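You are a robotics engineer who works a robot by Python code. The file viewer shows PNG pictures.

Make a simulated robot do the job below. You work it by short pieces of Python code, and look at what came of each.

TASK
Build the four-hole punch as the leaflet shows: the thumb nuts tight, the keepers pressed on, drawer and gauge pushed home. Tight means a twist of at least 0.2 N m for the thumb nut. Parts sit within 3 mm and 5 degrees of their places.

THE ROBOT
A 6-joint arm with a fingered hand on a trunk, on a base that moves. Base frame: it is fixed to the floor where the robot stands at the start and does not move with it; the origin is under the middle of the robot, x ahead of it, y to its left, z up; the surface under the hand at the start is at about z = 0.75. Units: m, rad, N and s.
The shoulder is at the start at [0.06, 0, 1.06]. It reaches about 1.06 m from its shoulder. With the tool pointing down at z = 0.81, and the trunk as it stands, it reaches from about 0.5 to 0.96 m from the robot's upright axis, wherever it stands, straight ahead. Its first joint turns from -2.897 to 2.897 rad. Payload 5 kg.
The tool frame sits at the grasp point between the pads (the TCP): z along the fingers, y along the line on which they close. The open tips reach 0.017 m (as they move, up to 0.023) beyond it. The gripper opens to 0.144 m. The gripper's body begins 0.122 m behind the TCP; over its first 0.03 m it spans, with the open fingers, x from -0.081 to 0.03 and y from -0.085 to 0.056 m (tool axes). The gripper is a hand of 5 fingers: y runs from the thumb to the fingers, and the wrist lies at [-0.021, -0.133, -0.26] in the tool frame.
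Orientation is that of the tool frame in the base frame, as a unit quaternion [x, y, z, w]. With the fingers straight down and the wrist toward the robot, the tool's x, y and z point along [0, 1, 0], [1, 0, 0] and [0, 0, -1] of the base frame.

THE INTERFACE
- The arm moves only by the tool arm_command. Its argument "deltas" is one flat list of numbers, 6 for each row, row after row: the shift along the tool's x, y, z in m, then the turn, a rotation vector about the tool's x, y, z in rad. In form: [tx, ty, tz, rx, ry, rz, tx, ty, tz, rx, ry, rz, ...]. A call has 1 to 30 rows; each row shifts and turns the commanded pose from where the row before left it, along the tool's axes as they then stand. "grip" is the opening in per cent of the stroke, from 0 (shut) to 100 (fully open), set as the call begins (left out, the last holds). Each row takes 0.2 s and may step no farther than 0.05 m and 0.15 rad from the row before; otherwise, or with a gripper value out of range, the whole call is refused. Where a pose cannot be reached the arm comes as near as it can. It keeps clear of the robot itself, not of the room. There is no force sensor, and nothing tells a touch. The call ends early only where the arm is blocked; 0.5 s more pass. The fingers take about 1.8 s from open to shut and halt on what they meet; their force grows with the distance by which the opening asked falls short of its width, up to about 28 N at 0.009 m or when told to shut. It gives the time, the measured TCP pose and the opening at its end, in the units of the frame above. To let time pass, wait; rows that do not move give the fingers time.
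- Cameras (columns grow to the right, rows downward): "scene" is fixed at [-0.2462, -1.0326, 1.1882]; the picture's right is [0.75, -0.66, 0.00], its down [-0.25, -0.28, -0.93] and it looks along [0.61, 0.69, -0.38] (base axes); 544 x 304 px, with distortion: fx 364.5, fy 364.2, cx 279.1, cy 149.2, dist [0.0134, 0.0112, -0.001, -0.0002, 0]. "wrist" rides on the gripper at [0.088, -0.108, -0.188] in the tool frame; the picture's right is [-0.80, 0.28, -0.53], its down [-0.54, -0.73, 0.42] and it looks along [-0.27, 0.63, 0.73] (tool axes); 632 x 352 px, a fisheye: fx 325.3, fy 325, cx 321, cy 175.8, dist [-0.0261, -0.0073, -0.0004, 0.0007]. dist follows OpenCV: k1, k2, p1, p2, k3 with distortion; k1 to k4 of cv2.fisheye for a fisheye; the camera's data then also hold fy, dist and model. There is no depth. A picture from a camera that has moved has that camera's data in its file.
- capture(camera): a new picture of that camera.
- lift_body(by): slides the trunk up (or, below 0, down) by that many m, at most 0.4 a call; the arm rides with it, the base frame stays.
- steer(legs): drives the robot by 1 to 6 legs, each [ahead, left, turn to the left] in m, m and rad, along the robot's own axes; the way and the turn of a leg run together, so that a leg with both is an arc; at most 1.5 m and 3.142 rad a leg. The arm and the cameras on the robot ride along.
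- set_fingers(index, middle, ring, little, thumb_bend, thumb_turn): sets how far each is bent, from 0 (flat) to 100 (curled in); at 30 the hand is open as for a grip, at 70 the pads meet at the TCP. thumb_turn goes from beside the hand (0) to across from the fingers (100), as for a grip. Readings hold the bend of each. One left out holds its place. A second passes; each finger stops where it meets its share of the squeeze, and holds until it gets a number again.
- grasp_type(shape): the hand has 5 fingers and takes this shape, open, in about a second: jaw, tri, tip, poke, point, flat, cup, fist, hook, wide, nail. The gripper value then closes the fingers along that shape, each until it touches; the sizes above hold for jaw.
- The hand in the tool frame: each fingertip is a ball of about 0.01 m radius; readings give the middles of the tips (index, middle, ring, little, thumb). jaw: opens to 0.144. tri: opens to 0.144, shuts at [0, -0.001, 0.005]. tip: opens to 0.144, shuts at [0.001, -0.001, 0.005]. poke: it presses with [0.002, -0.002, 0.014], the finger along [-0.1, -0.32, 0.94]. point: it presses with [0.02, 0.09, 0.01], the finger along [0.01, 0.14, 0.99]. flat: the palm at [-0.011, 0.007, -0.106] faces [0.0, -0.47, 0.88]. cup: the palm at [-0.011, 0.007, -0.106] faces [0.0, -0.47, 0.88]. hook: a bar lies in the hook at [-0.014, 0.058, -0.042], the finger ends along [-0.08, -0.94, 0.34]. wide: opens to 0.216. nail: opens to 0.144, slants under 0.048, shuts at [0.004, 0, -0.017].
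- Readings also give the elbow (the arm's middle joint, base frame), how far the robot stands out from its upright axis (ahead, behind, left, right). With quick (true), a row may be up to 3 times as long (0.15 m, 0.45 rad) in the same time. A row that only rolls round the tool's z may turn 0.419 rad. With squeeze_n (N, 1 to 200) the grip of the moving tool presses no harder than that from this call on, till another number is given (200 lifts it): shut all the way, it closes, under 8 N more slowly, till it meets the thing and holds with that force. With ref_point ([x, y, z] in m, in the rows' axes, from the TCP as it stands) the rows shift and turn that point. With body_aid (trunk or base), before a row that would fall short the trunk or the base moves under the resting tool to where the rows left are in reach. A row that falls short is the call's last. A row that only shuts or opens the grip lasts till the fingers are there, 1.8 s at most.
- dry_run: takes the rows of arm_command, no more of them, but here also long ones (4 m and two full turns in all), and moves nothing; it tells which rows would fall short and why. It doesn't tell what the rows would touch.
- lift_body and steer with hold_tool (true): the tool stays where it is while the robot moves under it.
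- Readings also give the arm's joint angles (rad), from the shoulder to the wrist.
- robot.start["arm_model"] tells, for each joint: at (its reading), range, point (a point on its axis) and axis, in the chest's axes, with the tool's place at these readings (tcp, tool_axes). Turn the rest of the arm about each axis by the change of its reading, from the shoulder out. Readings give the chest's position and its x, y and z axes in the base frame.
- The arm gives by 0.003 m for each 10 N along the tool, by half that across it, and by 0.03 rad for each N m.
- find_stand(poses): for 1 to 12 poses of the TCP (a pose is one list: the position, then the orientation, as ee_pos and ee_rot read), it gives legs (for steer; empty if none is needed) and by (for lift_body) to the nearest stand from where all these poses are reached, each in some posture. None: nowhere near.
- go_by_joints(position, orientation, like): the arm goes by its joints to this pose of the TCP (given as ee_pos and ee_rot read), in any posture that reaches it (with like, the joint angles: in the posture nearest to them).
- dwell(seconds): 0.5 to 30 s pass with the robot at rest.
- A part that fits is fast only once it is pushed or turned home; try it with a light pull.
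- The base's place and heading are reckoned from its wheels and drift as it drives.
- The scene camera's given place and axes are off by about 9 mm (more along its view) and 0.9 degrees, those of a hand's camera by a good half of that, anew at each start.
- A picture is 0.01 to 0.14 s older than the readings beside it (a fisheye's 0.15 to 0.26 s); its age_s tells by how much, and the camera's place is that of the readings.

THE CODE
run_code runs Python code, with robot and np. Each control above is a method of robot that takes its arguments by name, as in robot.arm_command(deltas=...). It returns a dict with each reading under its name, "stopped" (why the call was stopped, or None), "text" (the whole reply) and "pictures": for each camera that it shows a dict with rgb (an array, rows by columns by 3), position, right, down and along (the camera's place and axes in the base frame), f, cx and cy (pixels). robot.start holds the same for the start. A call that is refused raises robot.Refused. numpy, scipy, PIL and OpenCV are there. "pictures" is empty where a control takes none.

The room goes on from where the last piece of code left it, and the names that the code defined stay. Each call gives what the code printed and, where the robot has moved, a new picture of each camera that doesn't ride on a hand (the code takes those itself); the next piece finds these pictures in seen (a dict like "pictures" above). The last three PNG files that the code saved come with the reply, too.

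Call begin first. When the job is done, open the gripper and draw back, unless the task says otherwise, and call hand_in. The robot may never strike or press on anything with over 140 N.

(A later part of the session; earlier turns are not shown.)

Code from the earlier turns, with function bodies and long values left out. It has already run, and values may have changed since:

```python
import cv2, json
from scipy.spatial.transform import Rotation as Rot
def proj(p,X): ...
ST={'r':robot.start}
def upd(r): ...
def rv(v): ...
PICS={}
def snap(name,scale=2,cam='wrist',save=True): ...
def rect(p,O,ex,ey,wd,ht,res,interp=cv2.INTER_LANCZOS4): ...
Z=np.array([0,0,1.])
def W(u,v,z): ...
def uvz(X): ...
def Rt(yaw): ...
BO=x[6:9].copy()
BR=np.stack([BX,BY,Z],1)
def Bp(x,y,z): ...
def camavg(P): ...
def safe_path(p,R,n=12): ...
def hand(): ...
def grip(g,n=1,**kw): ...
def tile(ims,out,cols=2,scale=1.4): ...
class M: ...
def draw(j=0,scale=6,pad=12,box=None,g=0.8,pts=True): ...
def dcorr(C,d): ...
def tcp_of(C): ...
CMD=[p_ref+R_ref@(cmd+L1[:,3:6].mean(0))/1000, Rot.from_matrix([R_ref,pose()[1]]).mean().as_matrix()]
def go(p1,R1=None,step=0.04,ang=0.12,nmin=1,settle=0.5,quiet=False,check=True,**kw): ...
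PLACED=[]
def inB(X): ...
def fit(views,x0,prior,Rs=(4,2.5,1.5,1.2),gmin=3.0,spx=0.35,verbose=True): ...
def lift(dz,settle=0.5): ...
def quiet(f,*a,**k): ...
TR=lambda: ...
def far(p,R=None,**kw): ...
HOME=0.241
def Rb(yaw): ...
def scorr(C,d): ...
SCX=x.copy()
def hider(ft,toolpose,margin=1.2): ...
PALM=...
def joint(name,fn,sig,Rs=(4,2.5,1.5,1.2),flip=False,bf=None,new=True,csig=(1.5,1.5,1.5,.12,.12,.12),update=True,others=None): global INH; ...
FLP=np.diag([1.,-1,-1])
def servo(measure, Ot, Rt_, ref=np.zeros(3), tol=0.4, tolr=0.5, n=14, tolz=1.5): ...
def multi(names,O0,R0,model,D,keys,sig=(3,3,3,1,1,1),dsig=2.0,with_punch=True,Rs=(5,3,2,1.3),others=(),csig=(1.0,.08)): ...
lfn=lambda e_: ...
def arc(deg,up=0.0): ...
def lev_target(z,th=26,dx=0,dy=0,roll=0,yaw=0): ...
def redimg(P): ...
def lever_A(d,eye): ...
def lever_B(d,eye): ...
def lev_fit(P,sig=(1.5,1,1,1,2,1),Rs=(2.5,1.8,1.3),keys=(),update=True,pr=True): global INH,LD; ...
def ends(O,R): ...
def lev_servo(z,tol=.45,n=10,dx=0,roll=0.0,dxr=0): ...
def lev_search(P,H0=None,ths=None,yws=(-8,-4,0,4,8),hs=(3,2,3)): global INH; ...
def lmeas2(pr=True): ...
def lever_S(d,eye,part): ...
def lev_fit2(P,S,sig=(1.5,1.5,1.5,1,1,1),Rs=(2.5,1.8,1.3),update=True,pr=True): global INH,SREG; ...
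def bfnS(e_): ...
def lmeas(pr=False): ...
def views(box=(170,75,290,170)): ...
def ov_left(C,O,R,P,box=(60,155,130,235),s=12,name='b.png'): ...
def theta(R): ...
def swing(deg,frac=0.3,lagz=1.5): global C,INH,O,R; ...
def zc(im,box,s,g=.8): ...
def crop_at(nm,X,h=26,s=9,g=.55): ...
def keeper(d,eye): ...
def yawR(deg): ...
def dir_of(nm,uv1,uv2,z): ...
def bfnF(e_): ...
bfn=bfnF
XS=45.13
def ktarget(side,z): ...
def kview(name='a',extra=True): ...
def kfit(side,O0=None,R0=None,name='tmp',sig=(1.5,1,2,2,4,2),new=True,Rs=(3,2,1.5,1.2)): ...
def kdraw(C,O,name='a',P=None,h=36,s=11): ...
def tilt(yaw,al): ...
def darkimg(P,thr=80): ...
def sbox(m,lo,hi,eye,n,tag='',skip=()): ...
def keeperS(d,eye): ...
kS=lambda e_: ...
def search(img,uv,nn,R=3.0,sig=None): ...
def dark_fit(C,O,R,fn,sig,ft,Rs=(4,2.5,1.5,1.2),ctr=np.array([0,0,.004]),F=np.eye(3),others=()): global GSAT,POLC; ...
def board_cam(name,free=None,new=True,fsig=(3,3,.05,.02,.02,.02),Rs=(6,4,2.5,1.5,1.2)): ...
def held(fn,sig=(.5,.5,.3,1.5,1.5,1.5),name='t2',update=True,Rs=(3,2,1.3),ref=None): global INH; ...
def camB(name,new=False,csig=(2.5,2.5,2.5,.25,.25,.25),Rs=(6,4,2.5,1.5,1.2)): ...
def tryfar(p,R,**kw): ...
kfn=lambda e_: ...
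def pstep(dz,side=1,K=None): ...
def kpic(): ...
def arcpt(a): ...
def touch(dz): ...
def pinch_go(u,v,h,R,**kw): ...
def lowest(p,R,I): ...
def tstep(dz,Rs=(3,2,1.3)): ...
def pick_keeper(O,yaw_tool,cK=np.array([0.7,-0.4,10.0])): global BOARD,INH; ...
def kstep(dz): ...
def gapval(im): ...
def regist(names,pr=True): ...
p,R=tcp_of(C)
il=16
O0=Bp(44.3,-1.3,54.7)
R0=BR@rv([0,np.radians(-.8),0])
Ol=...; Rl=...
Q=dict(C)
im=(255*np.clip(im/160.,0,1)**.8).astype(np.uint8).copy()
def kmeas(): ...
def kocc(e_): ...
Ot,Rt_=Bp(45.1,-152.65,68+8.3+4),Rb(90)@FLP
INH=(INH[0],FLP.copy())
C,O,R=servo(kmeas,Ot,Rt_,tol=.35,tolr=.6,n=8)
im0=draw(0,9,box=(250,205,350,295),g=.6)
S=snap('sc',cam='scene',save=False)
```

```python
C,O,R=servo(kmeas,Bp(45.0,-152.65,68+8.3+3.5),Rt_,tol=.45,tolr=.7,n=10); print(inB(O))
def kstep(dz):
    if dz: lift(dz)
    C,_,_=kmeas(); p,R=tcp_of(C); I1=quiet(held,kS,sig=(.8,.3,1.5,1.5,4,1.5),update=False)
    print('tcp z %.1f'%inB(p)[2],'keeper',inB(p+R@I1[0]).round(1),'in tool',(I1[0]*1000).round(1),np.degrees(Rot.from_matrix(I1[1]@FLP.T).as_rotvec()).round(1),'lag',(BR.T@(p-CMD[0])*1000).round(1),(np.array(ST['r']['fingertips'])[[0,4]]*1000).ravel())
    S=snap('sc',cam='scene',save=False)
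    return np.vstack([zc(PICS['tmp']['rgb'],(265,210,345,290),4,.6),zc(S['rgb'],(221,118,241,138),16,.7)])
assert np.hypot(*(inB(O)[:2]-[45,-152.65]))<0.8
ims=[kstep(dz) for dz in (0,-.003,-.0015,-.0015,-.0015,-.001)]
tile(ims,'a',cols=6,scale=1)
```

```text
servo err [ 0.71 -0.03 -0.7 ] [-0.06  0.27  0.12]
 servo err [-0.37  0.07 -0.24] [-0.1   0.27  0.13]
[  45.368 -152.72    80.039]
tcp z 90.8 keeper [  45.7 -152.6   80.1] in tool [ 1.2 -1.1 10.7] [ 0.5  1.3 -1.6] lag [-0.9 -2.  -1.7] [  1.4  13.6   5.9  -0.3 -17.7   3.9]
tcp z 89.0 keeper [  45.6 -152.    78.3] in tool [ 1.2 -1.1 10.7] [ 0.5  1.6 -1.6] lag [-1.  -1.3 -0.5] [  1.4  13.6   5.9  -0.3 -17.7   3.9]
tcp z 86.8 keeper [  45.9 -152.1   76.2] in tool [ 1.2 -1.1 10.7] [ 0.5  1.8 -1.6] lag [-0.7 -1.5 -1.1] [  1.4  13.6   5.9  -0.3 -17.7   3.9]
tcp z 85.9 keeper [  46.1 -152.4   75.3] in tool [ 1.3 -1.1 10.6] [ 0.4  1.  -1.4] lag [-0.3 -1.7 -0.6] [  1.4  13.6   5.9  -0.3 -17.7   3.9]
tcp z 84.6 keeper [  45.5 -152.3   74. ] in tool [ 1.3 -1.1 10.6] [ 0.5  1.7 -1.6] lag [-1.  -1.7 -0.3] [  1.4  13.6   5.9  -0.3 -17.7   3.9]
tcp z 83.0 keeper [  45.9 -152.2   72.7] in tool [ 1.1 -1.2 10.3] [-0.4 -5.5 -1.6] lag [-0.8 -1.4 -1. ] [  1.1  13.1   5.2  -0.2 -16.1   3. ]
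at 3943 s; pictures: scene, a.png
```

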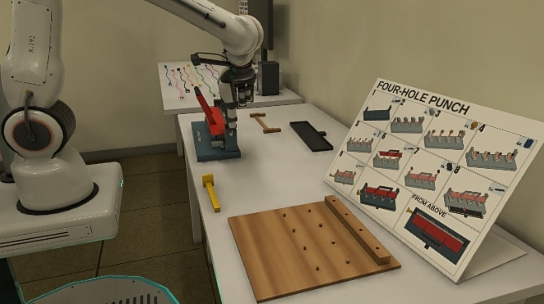

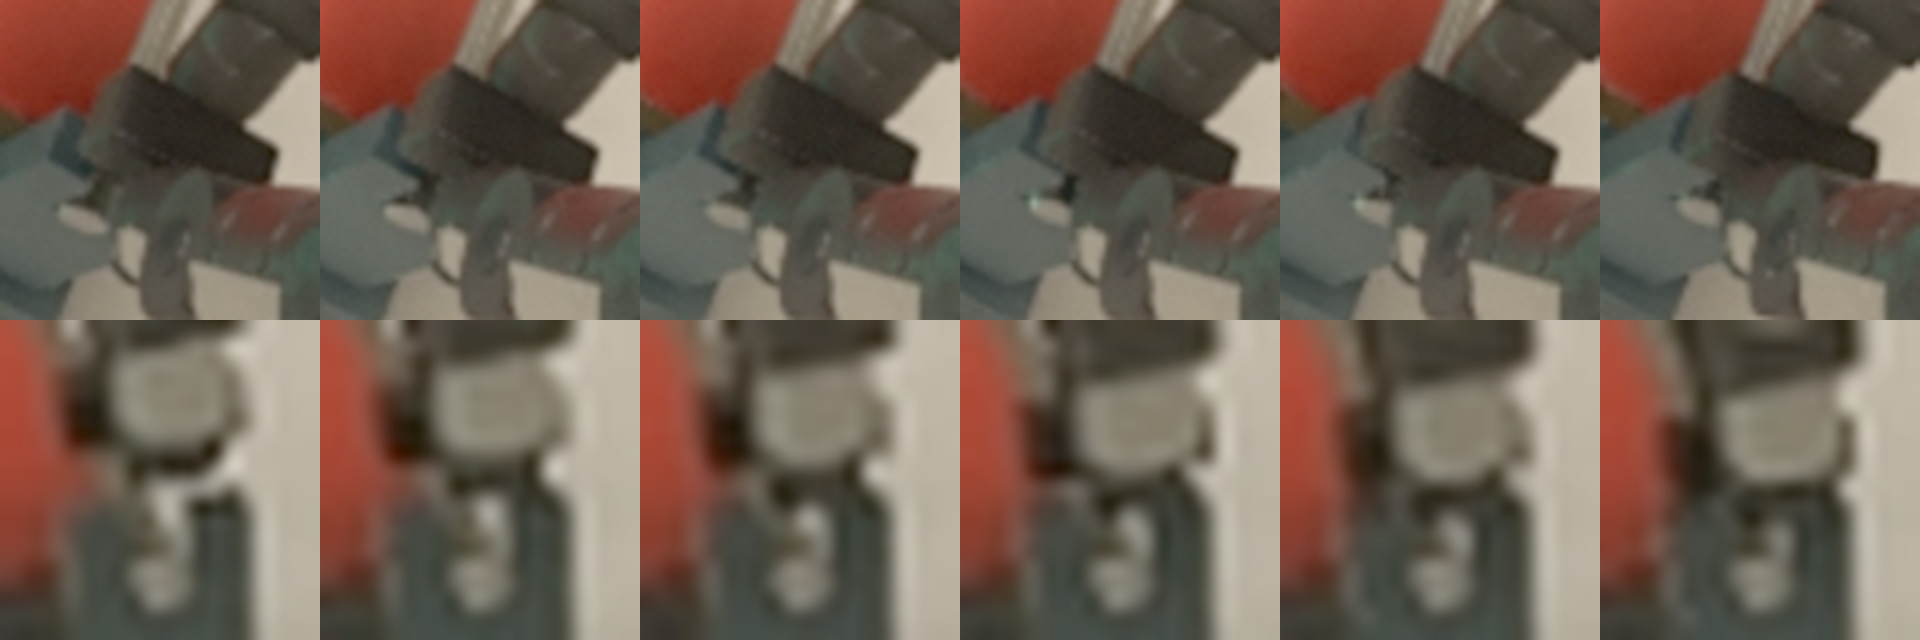

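```python
ims=[kstep(dz) for dz in (-.001,-.001,-.001,-.001,-.001,-.001)]
tile(ims,'a',cols=6,scale=1)
```

```text
tcp z 82.9 keeper [  45.1 -152.1   72.6] in tool [ 1.9 -1.1 10.3] [-0.3 -3.3 -0. ] lag [-0.8 -1.4 -0. ] [  1.1  13.1   5.2  -0.4 -16.    3.1]
tcp z 81.1 keeper [  45.2 -152.1   70.3] in tool [ 2.  -1.2 10.7] [-0.3 -3.7 -0.2] lag [-0.6 -1.4 -0.9] [  1.8  11.    5.2   1.2 -14.    3.4]
tcp z 80.8 keeper [  45.2 -152.1   69.9] in tool [ 1.5 -1.2 10.9] [-0.  -3.5 -0.9] lag [-1.  -1.4 -0.1] [  1.8  11.    5.2   0.2 -14.7   2.5]
tcp z 79.6 keeper [  45.5 -152.    68.6] in tool [ 1.5 -1.1 11.1] [ 0.  -3.5 -1.1] lag [-0.8 -1.3 -0.3] [  1.8  11.    5.2   0.2 -14.7   2.5]
tcp z 79.3 keeper [  45.6 -152.4   68.3] in tool [ 1.7 -1.1 11. ] [ 0.3 -2.5 -1. ] lag [-0.6 -1.7  0.3] [  1.8  11.    5.2   0.2 -14.7   2.5]
tcp z 79.1 keeper [  45.8 -152.2   68.5] in tool [ 1.5 -1.2 10.6] [-0.2 -3.9 -0.3] lag [-0.6 -1.5  1.1] [  1.8  11.    5.2   0.2 -14.7   2.5]
at 3951 s; pictures: scene, a.png
```

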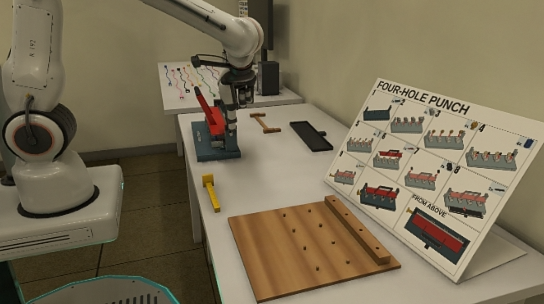

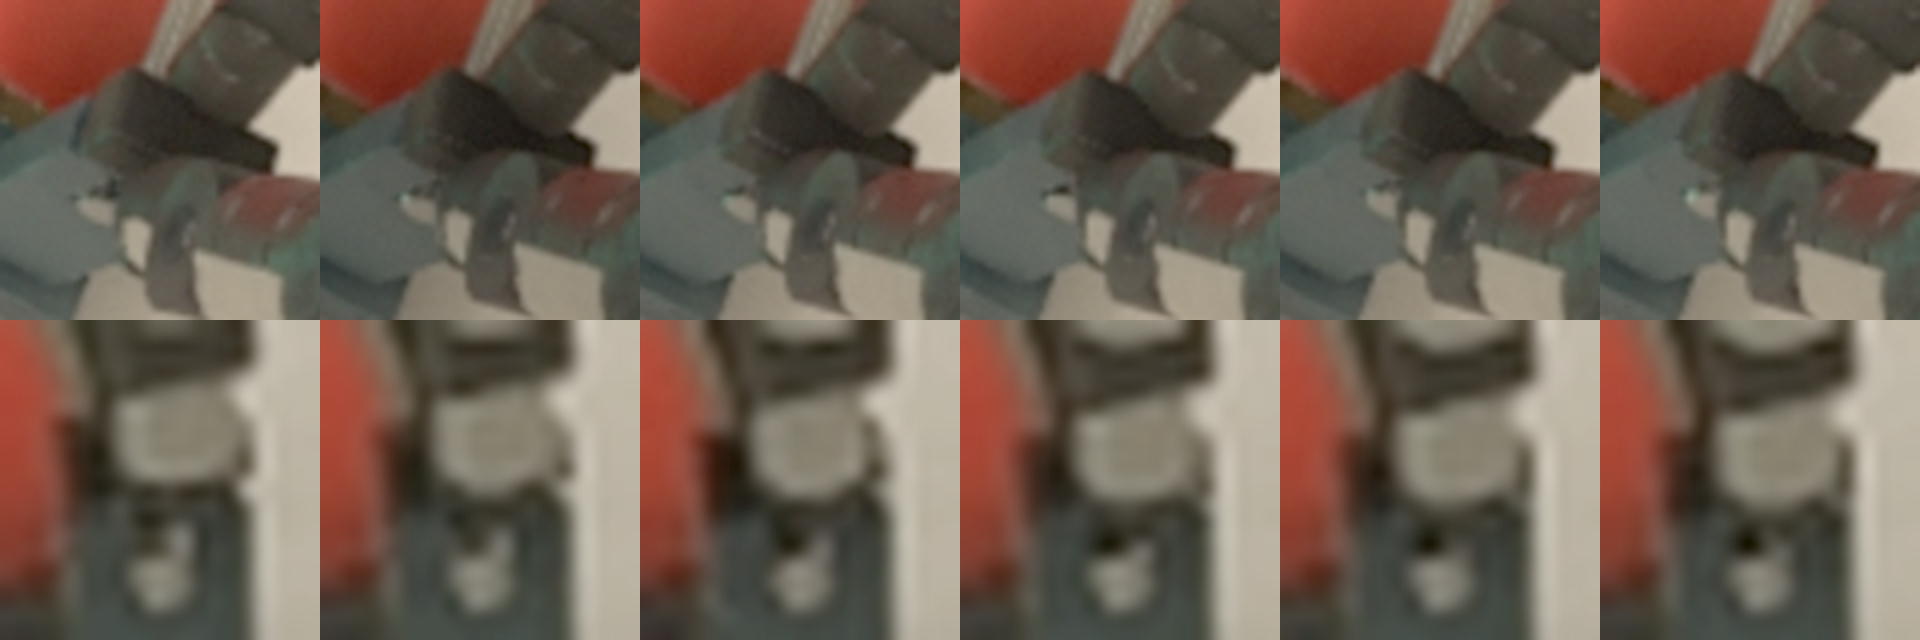

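```python
ims=[kstep(dz) for dz in (-.001,-.0008,-.0007)]
ims+=[kstep(dz) for dz in (.002,.002,.001,.001,.001,.0008)]
tile(ims,'a',cols=5,scale=1)
```

```text
tcp z 79.1 keeper [  45.6 -152.2   68.6] in tool [ 1.5 -1.2 10.5] [-0.1 -3.3 -0.5] lag [-0.6 -1.5  2.1] [  1.8  11.    5.2   0.5 -13.9   4.7]
tcp z 78.6 keeper [  45.6 -152.3   68.5] in tool [ 1.5 -1.2 10.1] [-0.2 -4.2 -0.1] lag [-0.7 -1.6  2.5] [  1.8  11.    5.2   0.5 -13.9   4.7]
tcp z 78.1 keeper [  46.  -152.    68.2] in tool [ 1.7 -1.   9.8] [ 0.2 -2.8 -0.6] lag [-0.1 -1.5  2.6] [  1.8  11.    5.2   0.7 -14.    2.8]
tcp z 78.3 keeper [  45.8 -152.4   68.4] in tool [ 1.8 -1.1  9.8] [ 0.1 -2.9 -0.6] lag [-0.2 -1.8  0.8] [  1.8  11.    5.2   0.7 -14.    2.8]
tcp z 78.9 keeper [  45.8 -152.5   68.8] in tool [ 1.6 -1.1 10.1] [ 0.6 -1.8 -1.6] lag [-0.4 -1.9 -0.5] [  1.8  11.    5.2   0.7 -14.    2.8]
tcp z 79.0 keeper [  45.6 -152.3   68.3] in tool [ 2.  -1.1 10.7] [-0.1 -4.  -0.3] lag [-0.3 -1.7 -1.4] [  1.8  11.    5.2   0.7 -14.    2.8]
tcp z 79.4 keeper [  45.5 -152.4   68.8] in tool [ 2.  -1.1 10.6] [ 0.1 -4.  -0.6] lag [-0.3 -1.7 -2.1] [  1.8  11.    5.2   0.7 -14.    2.8]
tcp z 79.3 keeper [  45.6 -152.6   68.3] in tool [ 2.  -1.1 11. ] [ 0.2 -3.4 -0.8] lag [-0.2 -1.9 -3.2] [  1.8  11.    5.2   0.7 -14.    2.8]
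tcp z 82.6 keeper [  45.3 -151.8   71.5] in tool [ 2.1 -1.2 11.1] [ 0.1 -3.4 -0.6] lag [-0.4 -1.1 -0.7] [  1.8  11.8   4.6   2.4 -13.3   3.3]
at 3960 s; pictures: scene, a.png
```

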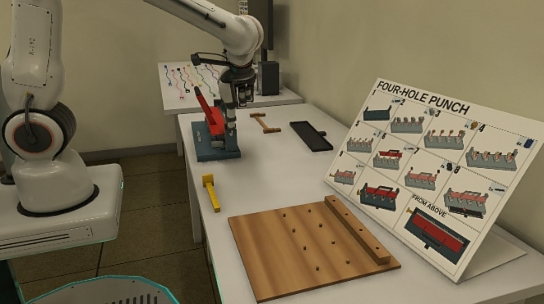

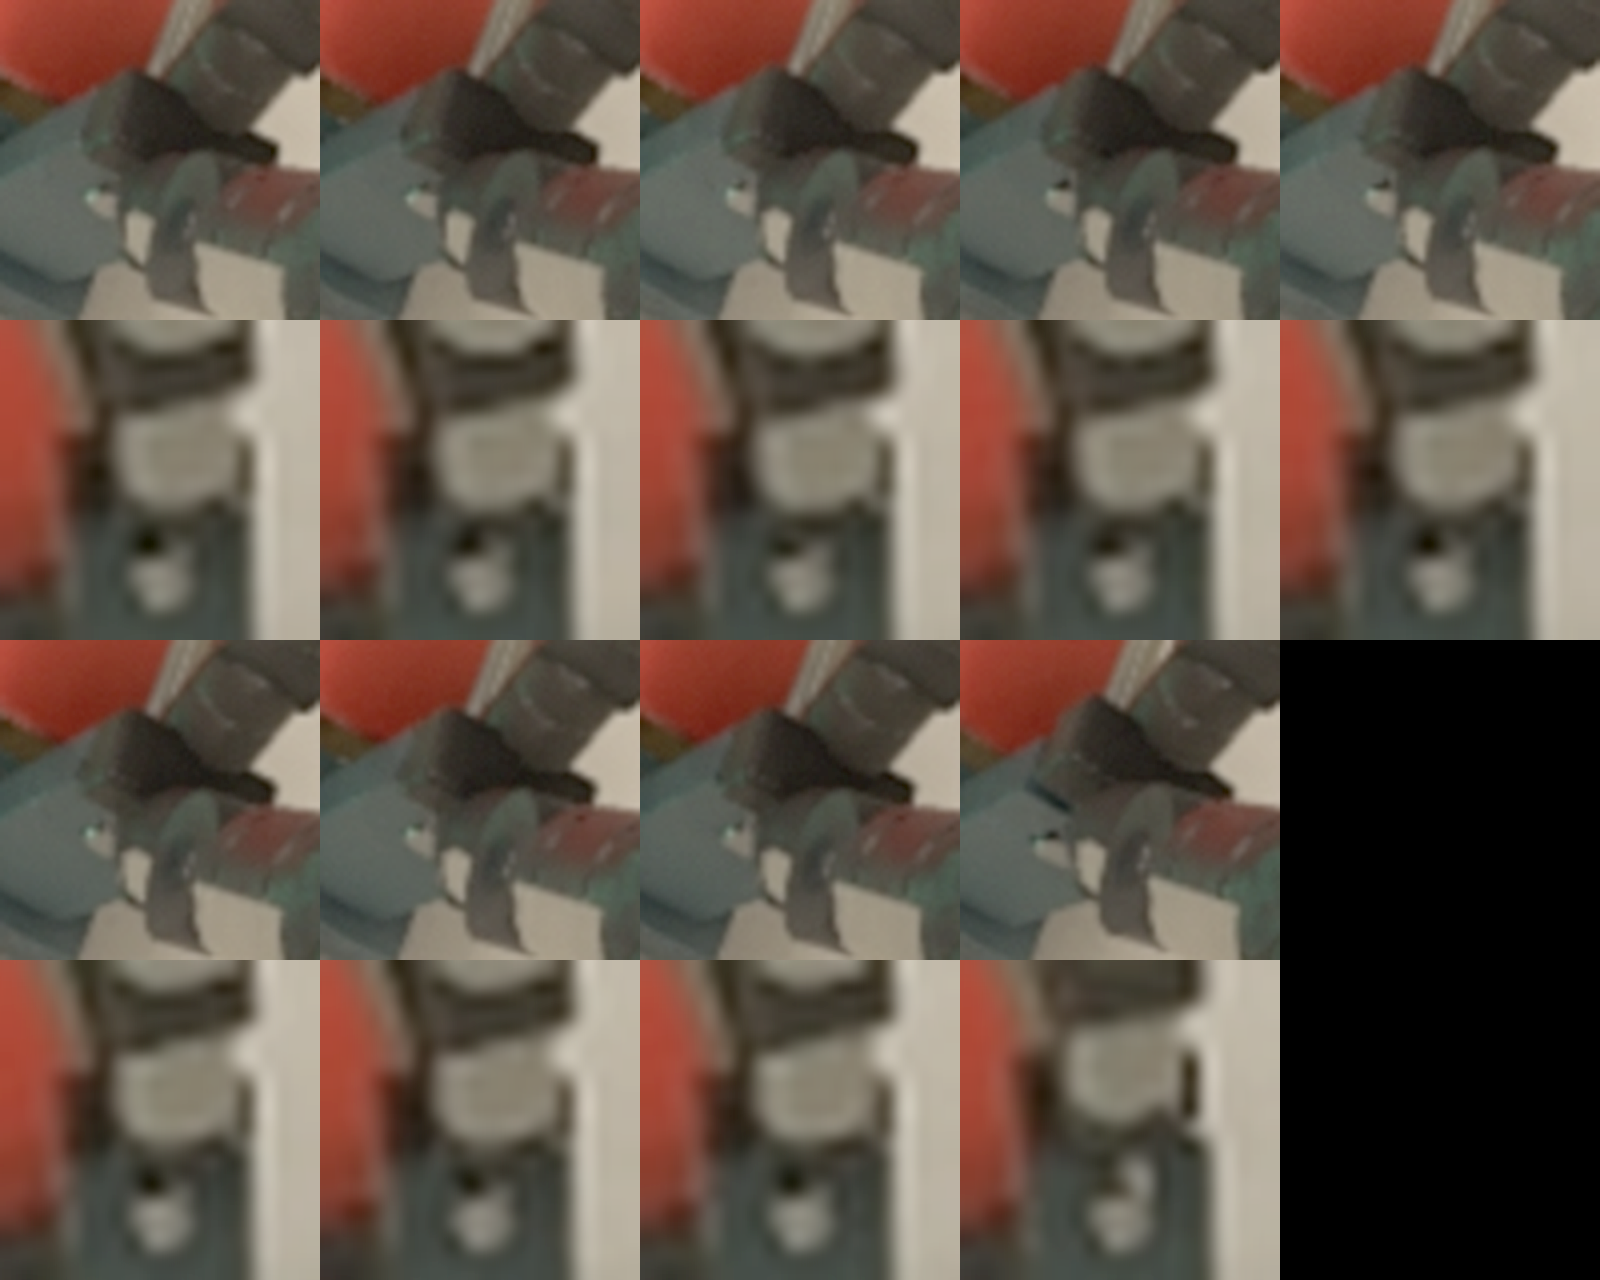

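```python
lift(0.004); lift(0.008); upd(robot.dwell(seconds=1)); hand()
I1=held(kS,sig=(1.2,1.2,.6,4,5,3),ref=FLP,update=False,Rs=(4,3,2,1.3)); im0=draw(0,9,box=(250,205,350,295),g=.6)
S=snap('sc',cam='scene',save=False); tile([im0,zc(S['rgb'],(218,112,245,142),27,.6)],'a',scale=1)
```

```text
tip 0.008 [68.0, 100.0, 100.0, 100.0, 67.0, 100.0] [[1.5, 11.8, 5.5], [-11.8, -2.9, -83.5], [-36.3, -6.1, -94.9], [-51.5, -8.8, -100.2], [1.3, -12.6, 3.2]]
in tool [ 1.722 -0.986 10.839] rot [ 4.  -2.4  5.2] sd [0.3 0.5 0.5 3.  1.5 1. ] n 14 0.17
at 3964 s; pictures: scene, a.png
```

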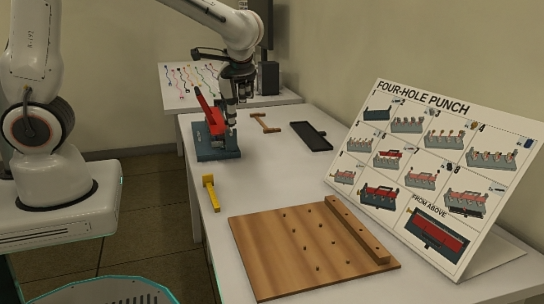

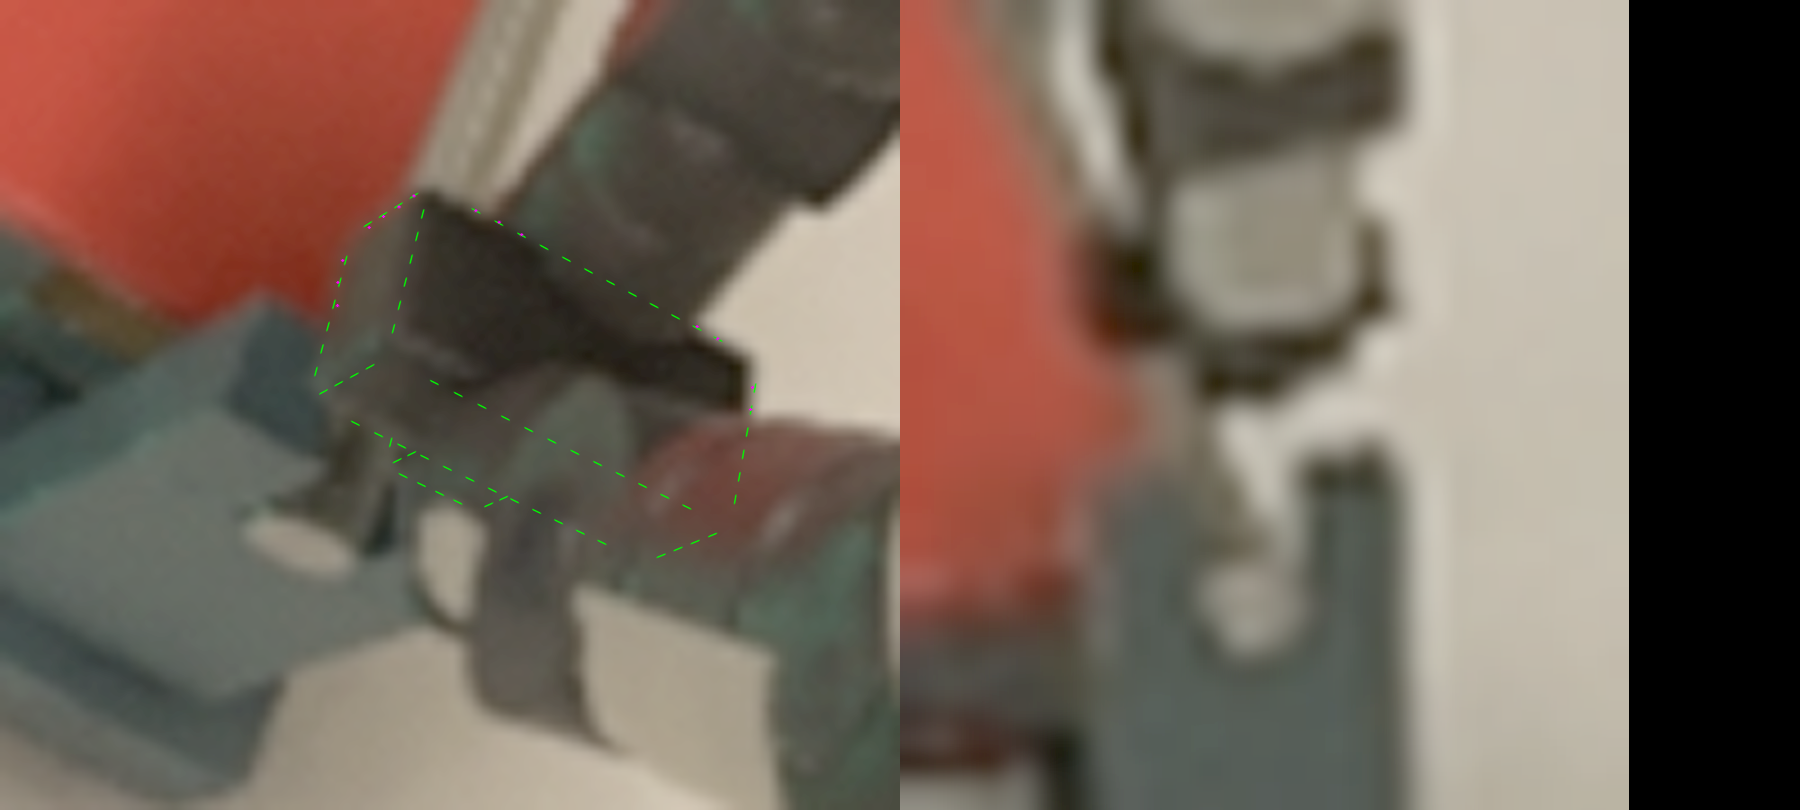

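```python
lift(0.008); go(CMD[0]+BR@np.array([0.06,-0.03,0.0]),quiet=True,step=.015)
INH=(np.array([1.7,-1.,10.8])/1000,rv(np.radians([0,-2.4,4]))@FLP)
for sg in ((1,.8,.3,2,4,4),(1,1.2,1,4,4,4)): I1=held(kS,sig=sg,ref=FLP,update=False,Rs=(3,2,1.3))
print(np.degrees(Rot.from_matrix(I1[1]@FLP.T).as_rotvec())); hand()
S=snap('sc',cam='scene',save=False); c=np.round(proj(scorr(S,SCX),CMD[0])[0]).astype(int)
tile([draw(0,9,box=(250,205,350,295),g=.6),zc(S['rgb'],(c[0]-13,c[1]-13,c[0]+14,c[1]+17),27,.6)],'a',scale=1)
```

```text
in tool [ 1.758 -1.102 10.872] rot [ 0.9 -1.4  2.4] sd [0.2 0.3 0.3 1.7 1.5 0.9] n 18 0.11
in tool [ 1.535 -1.006 11.355] rot [ 2.5 -1.   2.1] sd [0.4 0.5 0.7 2.5 1.6 1. ] n 18 0.13
[ 2.54   1.049 -2.062]
tip 0.0096 [69.0, 100.0, 100.0, 100.0, 67.0, 100.0] [[2.4, 10.7, 4.6], [-11.8, -2.9, -83.5], [-36.3, -6.1, -94.9], [-51.5, -8.8, -100.2], [1.4, -14.3, 3.1]]
at 3967 s; pictures: scene, a.png
```

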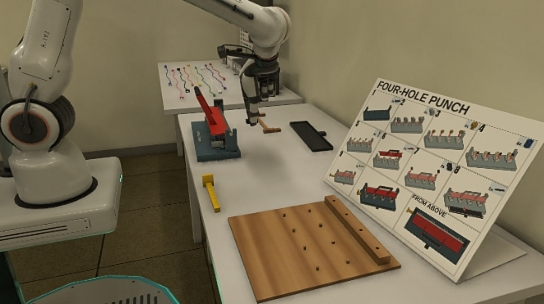

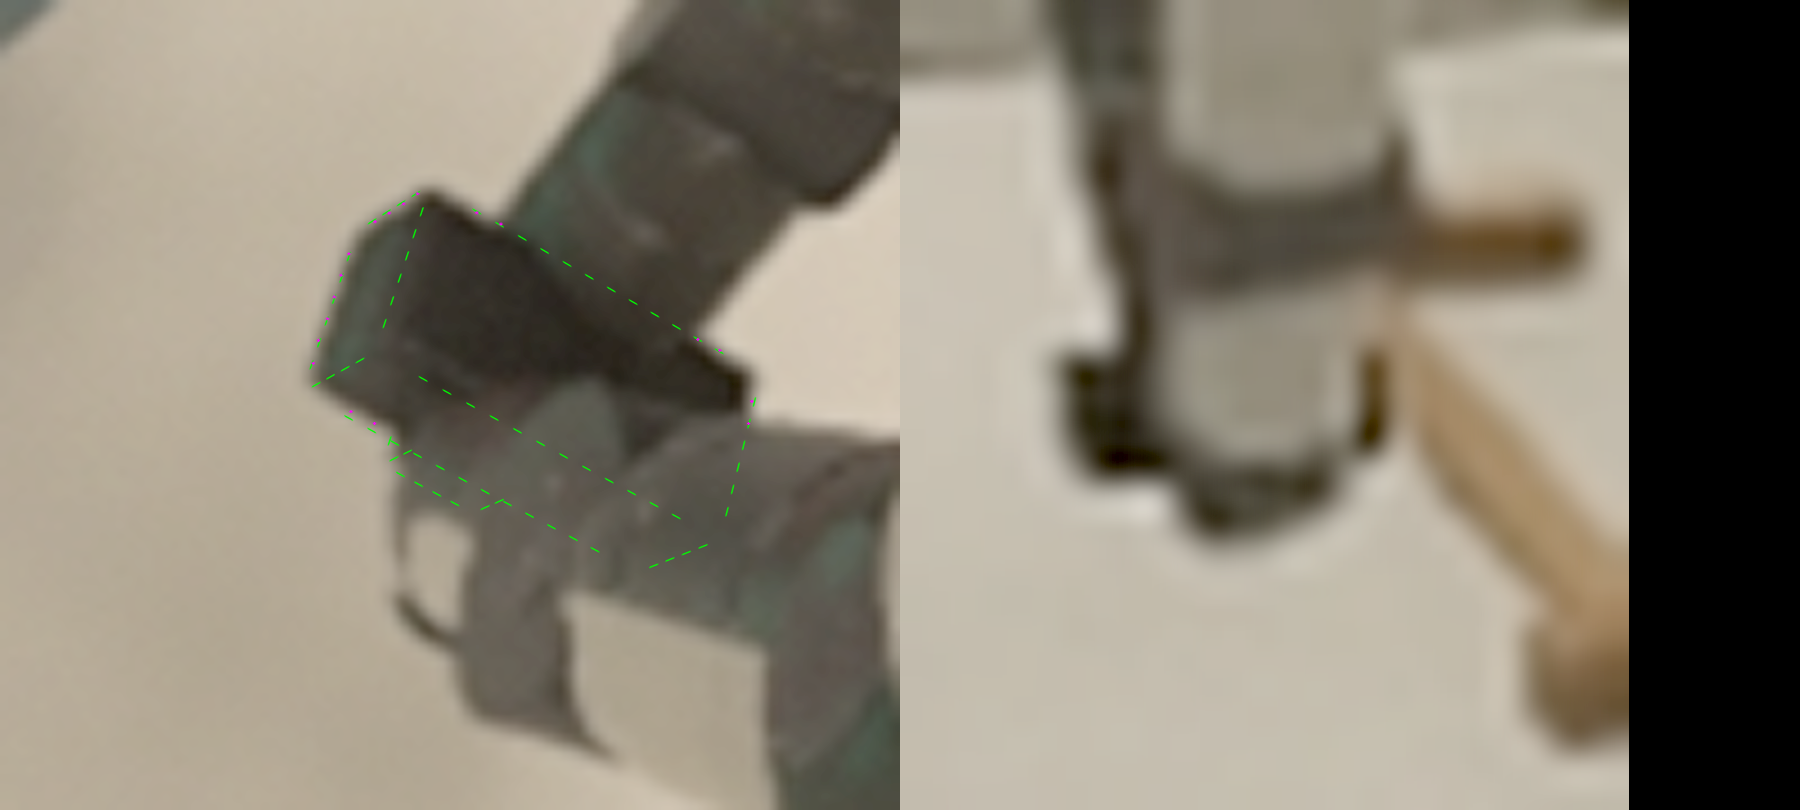

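```python
INH=(np.array([1.75,-1.1,10.9])/1000,FLP@rv(np.radians([0,0,1.0])))
far(Bp(46.7,-151.5,100),Rb(90),quiet=True,step=.015)
C,O,R=servo(kmeas,Bp(44.8,-152.65,68+8.3+3.5),Rt_,tol=.45,tolr=.7,n=14); print(inB(O))
assert np.hypot(*(inB(O)[:2]-[44.8,-152.65]))<0.7
ims=[kstep(dz) for dz in (0,-.004,-.002,-.0015,-.0015,-.001,-.001,-.001,-.001,-.001)]
tile(ims,'a',cols=5,scale=1)
```

```text
go err [ 1.5 -3.1  1.5] [0.   0.   0.01]
 servo err [-2.22  2.13 -8.53] [-0.04 -0.26 -0.92]
 servo err [ 0.93  0.41 -0.6 ] [ 0.17  0.14 -0.12]
 servo err [1.07 0.25 0.89] [ 0.13  0.14 -0.13]
 servo err [ 0.96 -0.96  0.11] [ 0.13  0.14 -0.12]
go err [-3.2  1.1 -0.4] [-0.29 -0.15  0.2 ]
 servo err [ 0.8  -0.79 -0.17] [ 0.15  0.14 -0.12]
 servo err [ 0.19 -0.29  0.24] [ 0.11  0.14 -0.12]
[  44.612 -152.361   79.556]
tcp z 90.4 keeper [  44.6 -152.3   79.3] in tool [ 1.7 -1.1 11.1] [ 0.6  1.  -2.6] lag [-1.9 -0.3 -2. ] [  2.4  10.7   4.6   1.2 -14.    2.9]
tcp z 87.3 keeper [  44.5 -152.3   75.9] in tool [ 1.3 -1.1 11.4] [ 0.5  1.3 -3.6] lag [-2.5 -0.2 -1.1] [  2.4  10.7   4.6  -0.1 -14.4   2.4]
tcp z 84.6 keeper [  44.7 -152.4   73.3] in tool [ 1.3 -1.1 11.4] [ 0.4 -1.  -2.8] lag [-2.3 -0.2 -1.8] [  2.4  10.7   4.6  -0.1 -14.4   2.4]
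tcp z 83.6 keeper [  44.6 -152.1   72.5] in tool [ 1.7 -1.2 11.1] [-0.9 -4.9 -1.4] lag [-2.1  0.2 -1.3] [  2.4  10.7   4.6  -0.1 -14.4   2.4]
tcp z 82.2 keeper [  44.7 -152.2   70.9] in tool [ 1.2 -1.2 11.2] [-0.8 -5.3 -2.1] lag [-2.4  0.1 -1.3] [  2.4  10.7   4.6  -0.1 -14.4   2.4]
tcp z 80.8 keeper [  45.1 -152.9   69.7] in tool [ 1.5 -1.1 11.1] [-0.6 -3.8 -1.5] lag [-1.7 -0.7 -1.7] [  2.4  10.7   4.6   1.2 -14.3   3.4]
tcp z 79.8 keeper [  45.4 -152.4   68.6] in tool [ 0.9 -1.1 11.2] [ 0.  -1.3 -3.2] lag [-2.  -0.2 -1.6] [  2.4  10.7   4.6   1.2 -14.3   3.4]
tcp z 80.4 keeper [  45.3 -152.3   69.3] in tool [ 0.8 -1.2 11.1] [-0.2 -2.2 -2.8] lag [-2.2 -0.1 -0.1] [  2.4  10.7   4.6   0.  -13.9   3.3]
tcp z 79.4 keeper [  45.7 -152.5   68.4] in tool [ 0.7 -1.1 11. ] [-0.  -0.4 -3. ] lag [-2.  -0.3 -0.1] [  2.4  10.7   4.6   0.  -13.9   3.3]
tcp z 79.0 keeper [  45.8 -152.1   68.2] in tool [ 1.  -1.1 10.7] [-0.1 -1.3 -2.2] lag [-1.5  0.1  0.5] [  2.4  10.7   4.6   0.  -13.9   3.3]
at 3987 s; pictures: scene, a.png
```

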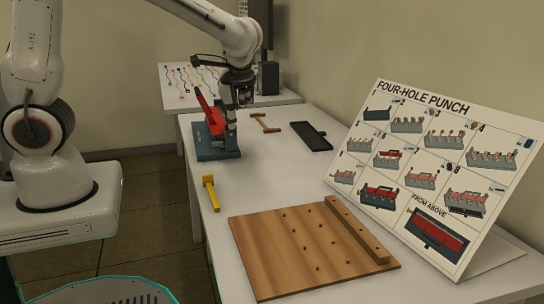

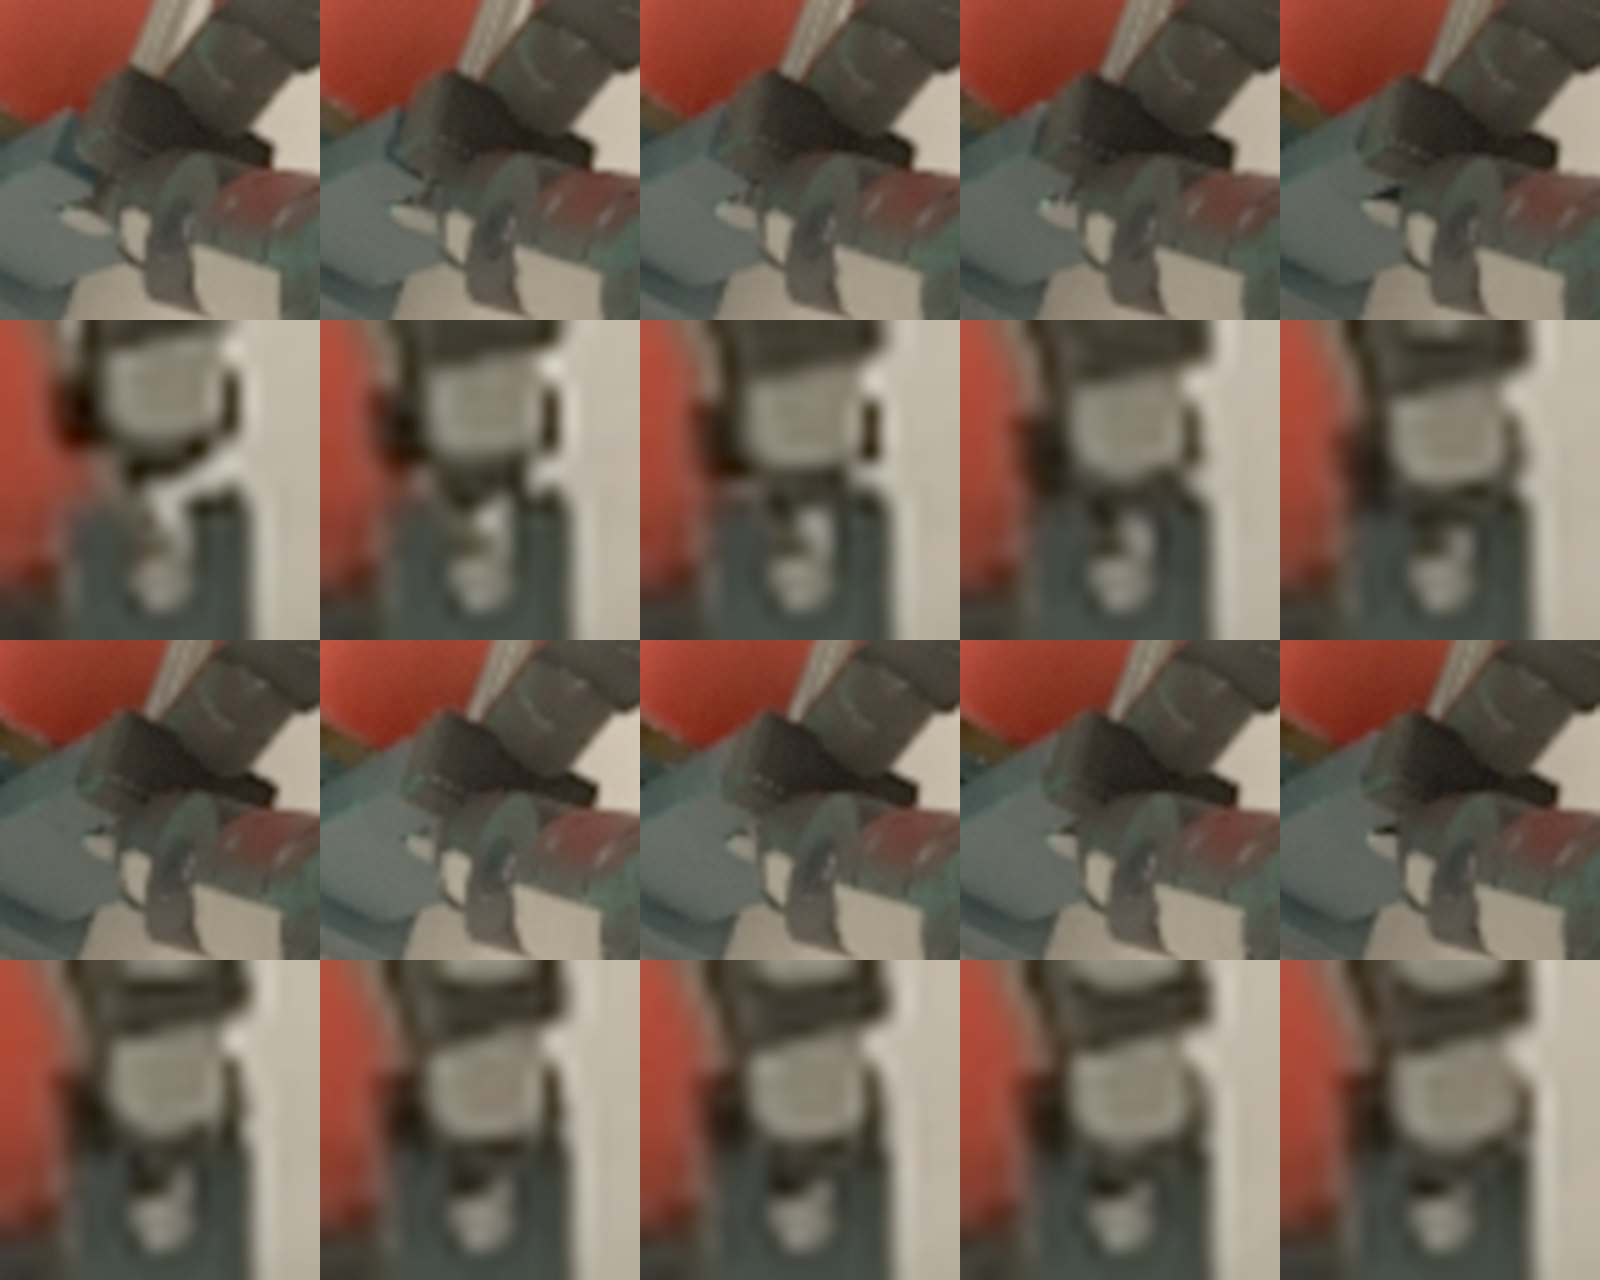

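```python
ims=[kstep(dz) for dz in (-.0012,.002,.0015,.001,.0007)]
tile(ims,'a',cols=5,scale=1)
```

```text
tcp z 78.4 keeper [  46.  -152.1   67.7] in tool [ 0.9 -1.1 10.7] [-0.  -1.2 -2.3] lag [-1.4  0.   1.2] [  2.4  10.7   4.6   0.  -13.9   3.3]
tcp z 78.8 keeper [  45.7 -152.4   68.3] in tool [ 1.2 -1.1 10.5] [-0.4 -2.4 -1.4] lag [-1.5 -0.3 -0.4] [  2.4  10.7   4.6   0.1 -13.6   3.1]
tcp z 79.6 keeper [  45.5 -152.3   68.7] in tool [ 1.2 -1.1 10.8] [-0.2 -2.2 -1.7] lag [-1.6 -0.2 -1.2] [  2.4  10.7   4.6   0.1 -13.6   3.1]
tcp z 79.6 keeper [  45.5 -152.6   68.6] in tool [ 1.2 -1.1 11. ] [-0.2 -2.6 -1.8] lag [-1.6 -0.4 -2.1] [  2.4  10.7   4.6   0.1 -13.6   3.1]
tcp z 79.7 keeper [  45.3 -152.3   68.4] in tool [ 1.4 -1.1 11.3] [-0.5 -3.3 -1.4] lag [-1.5 -0.1 -2.7] [  2.4  10.7   4.6   0.1 -13.6   3.1]
at 3993 s; pictures: scene, a.png
```

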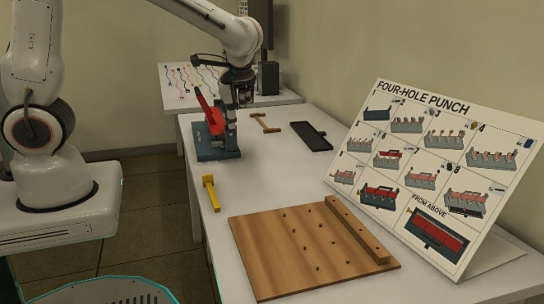

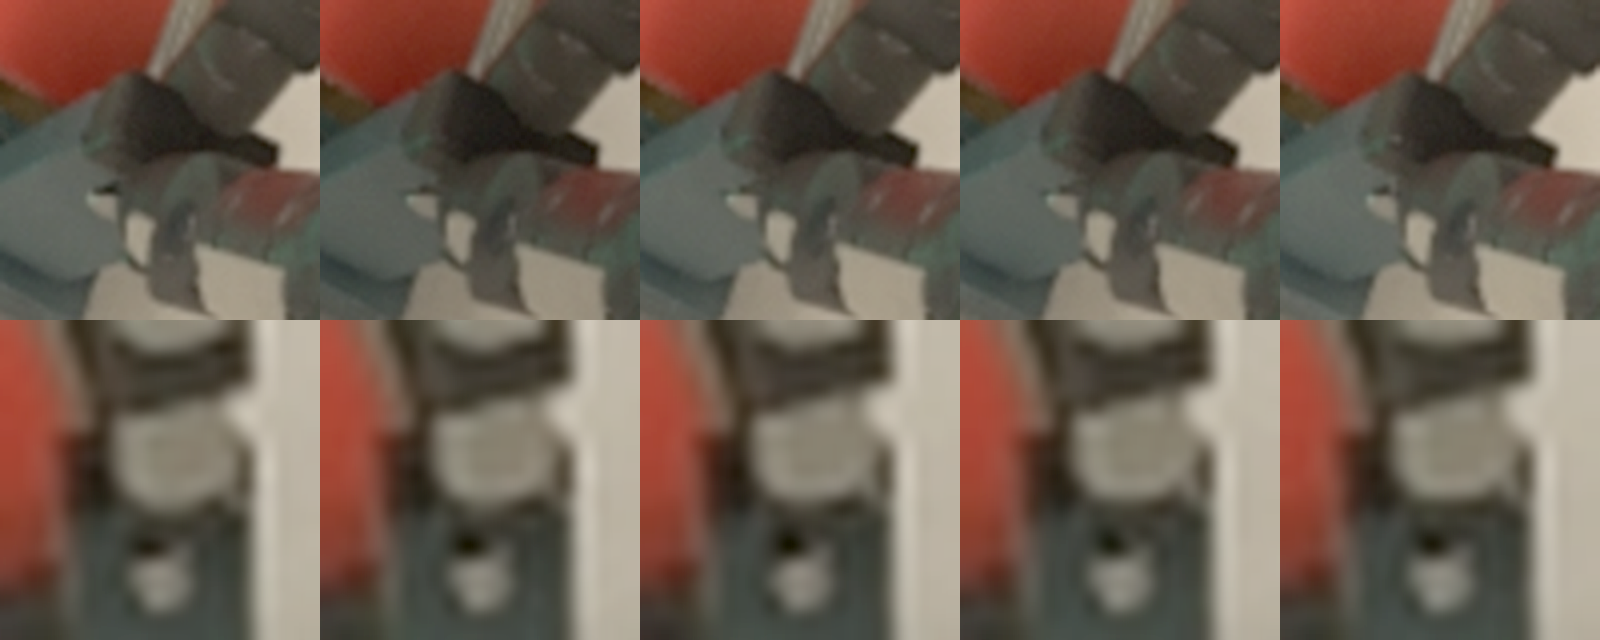

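```python
ims=[kstep(-.0022)]
grip(0,3,squeeze_n=4)
for g in (7,10,14): grip(g,4)
ims.append(kstep(0)); grip(22,3); lift(0.012); lift(0.022)
S=snap('sk3',cam='scene',save=False)
C,O,R=kfit(-1,Bp(XS,-152.65,68),BR); PICS['kR2']=PICS['tmp']; kdraw(C,O,'b'); KR=(O,R)
tile(ims+[zc(S['rgb'],(216,115,246,145),21,.7)],'a',cols=3,scale=1)
```

```text
tcp z 79.5 keeper [  45.5 -152.4   68.7] in tool [ 1.2 -1.1 10.8] [-0.4 -3.3 -1.4] lag [-1.6 -0.2 -0.7] [  2.4  10.7   4.6   0.1 -13.6   3.1]
tcp z 78.9 keeper [  45.4 -152.8   68.9] in tool [ 0.8 -1.2 10. ] [-0.3 -2.5 -2. ] lag [-2.1 -0.5 -1.4] [  1.   19.4   5.9  -0.3 -21.4   4.5]
keeper [  45.871 -152.597   67.676] [-0.1 -1.8  2.3] sd [0.47 0.49 1.01 0.79 1.28 0.68] | tcp [  46.343 -151.173  111.703] lag [-1.96 -0.14 -2.53]
at 4002 s; pictures: scene, b.png, a.png
```

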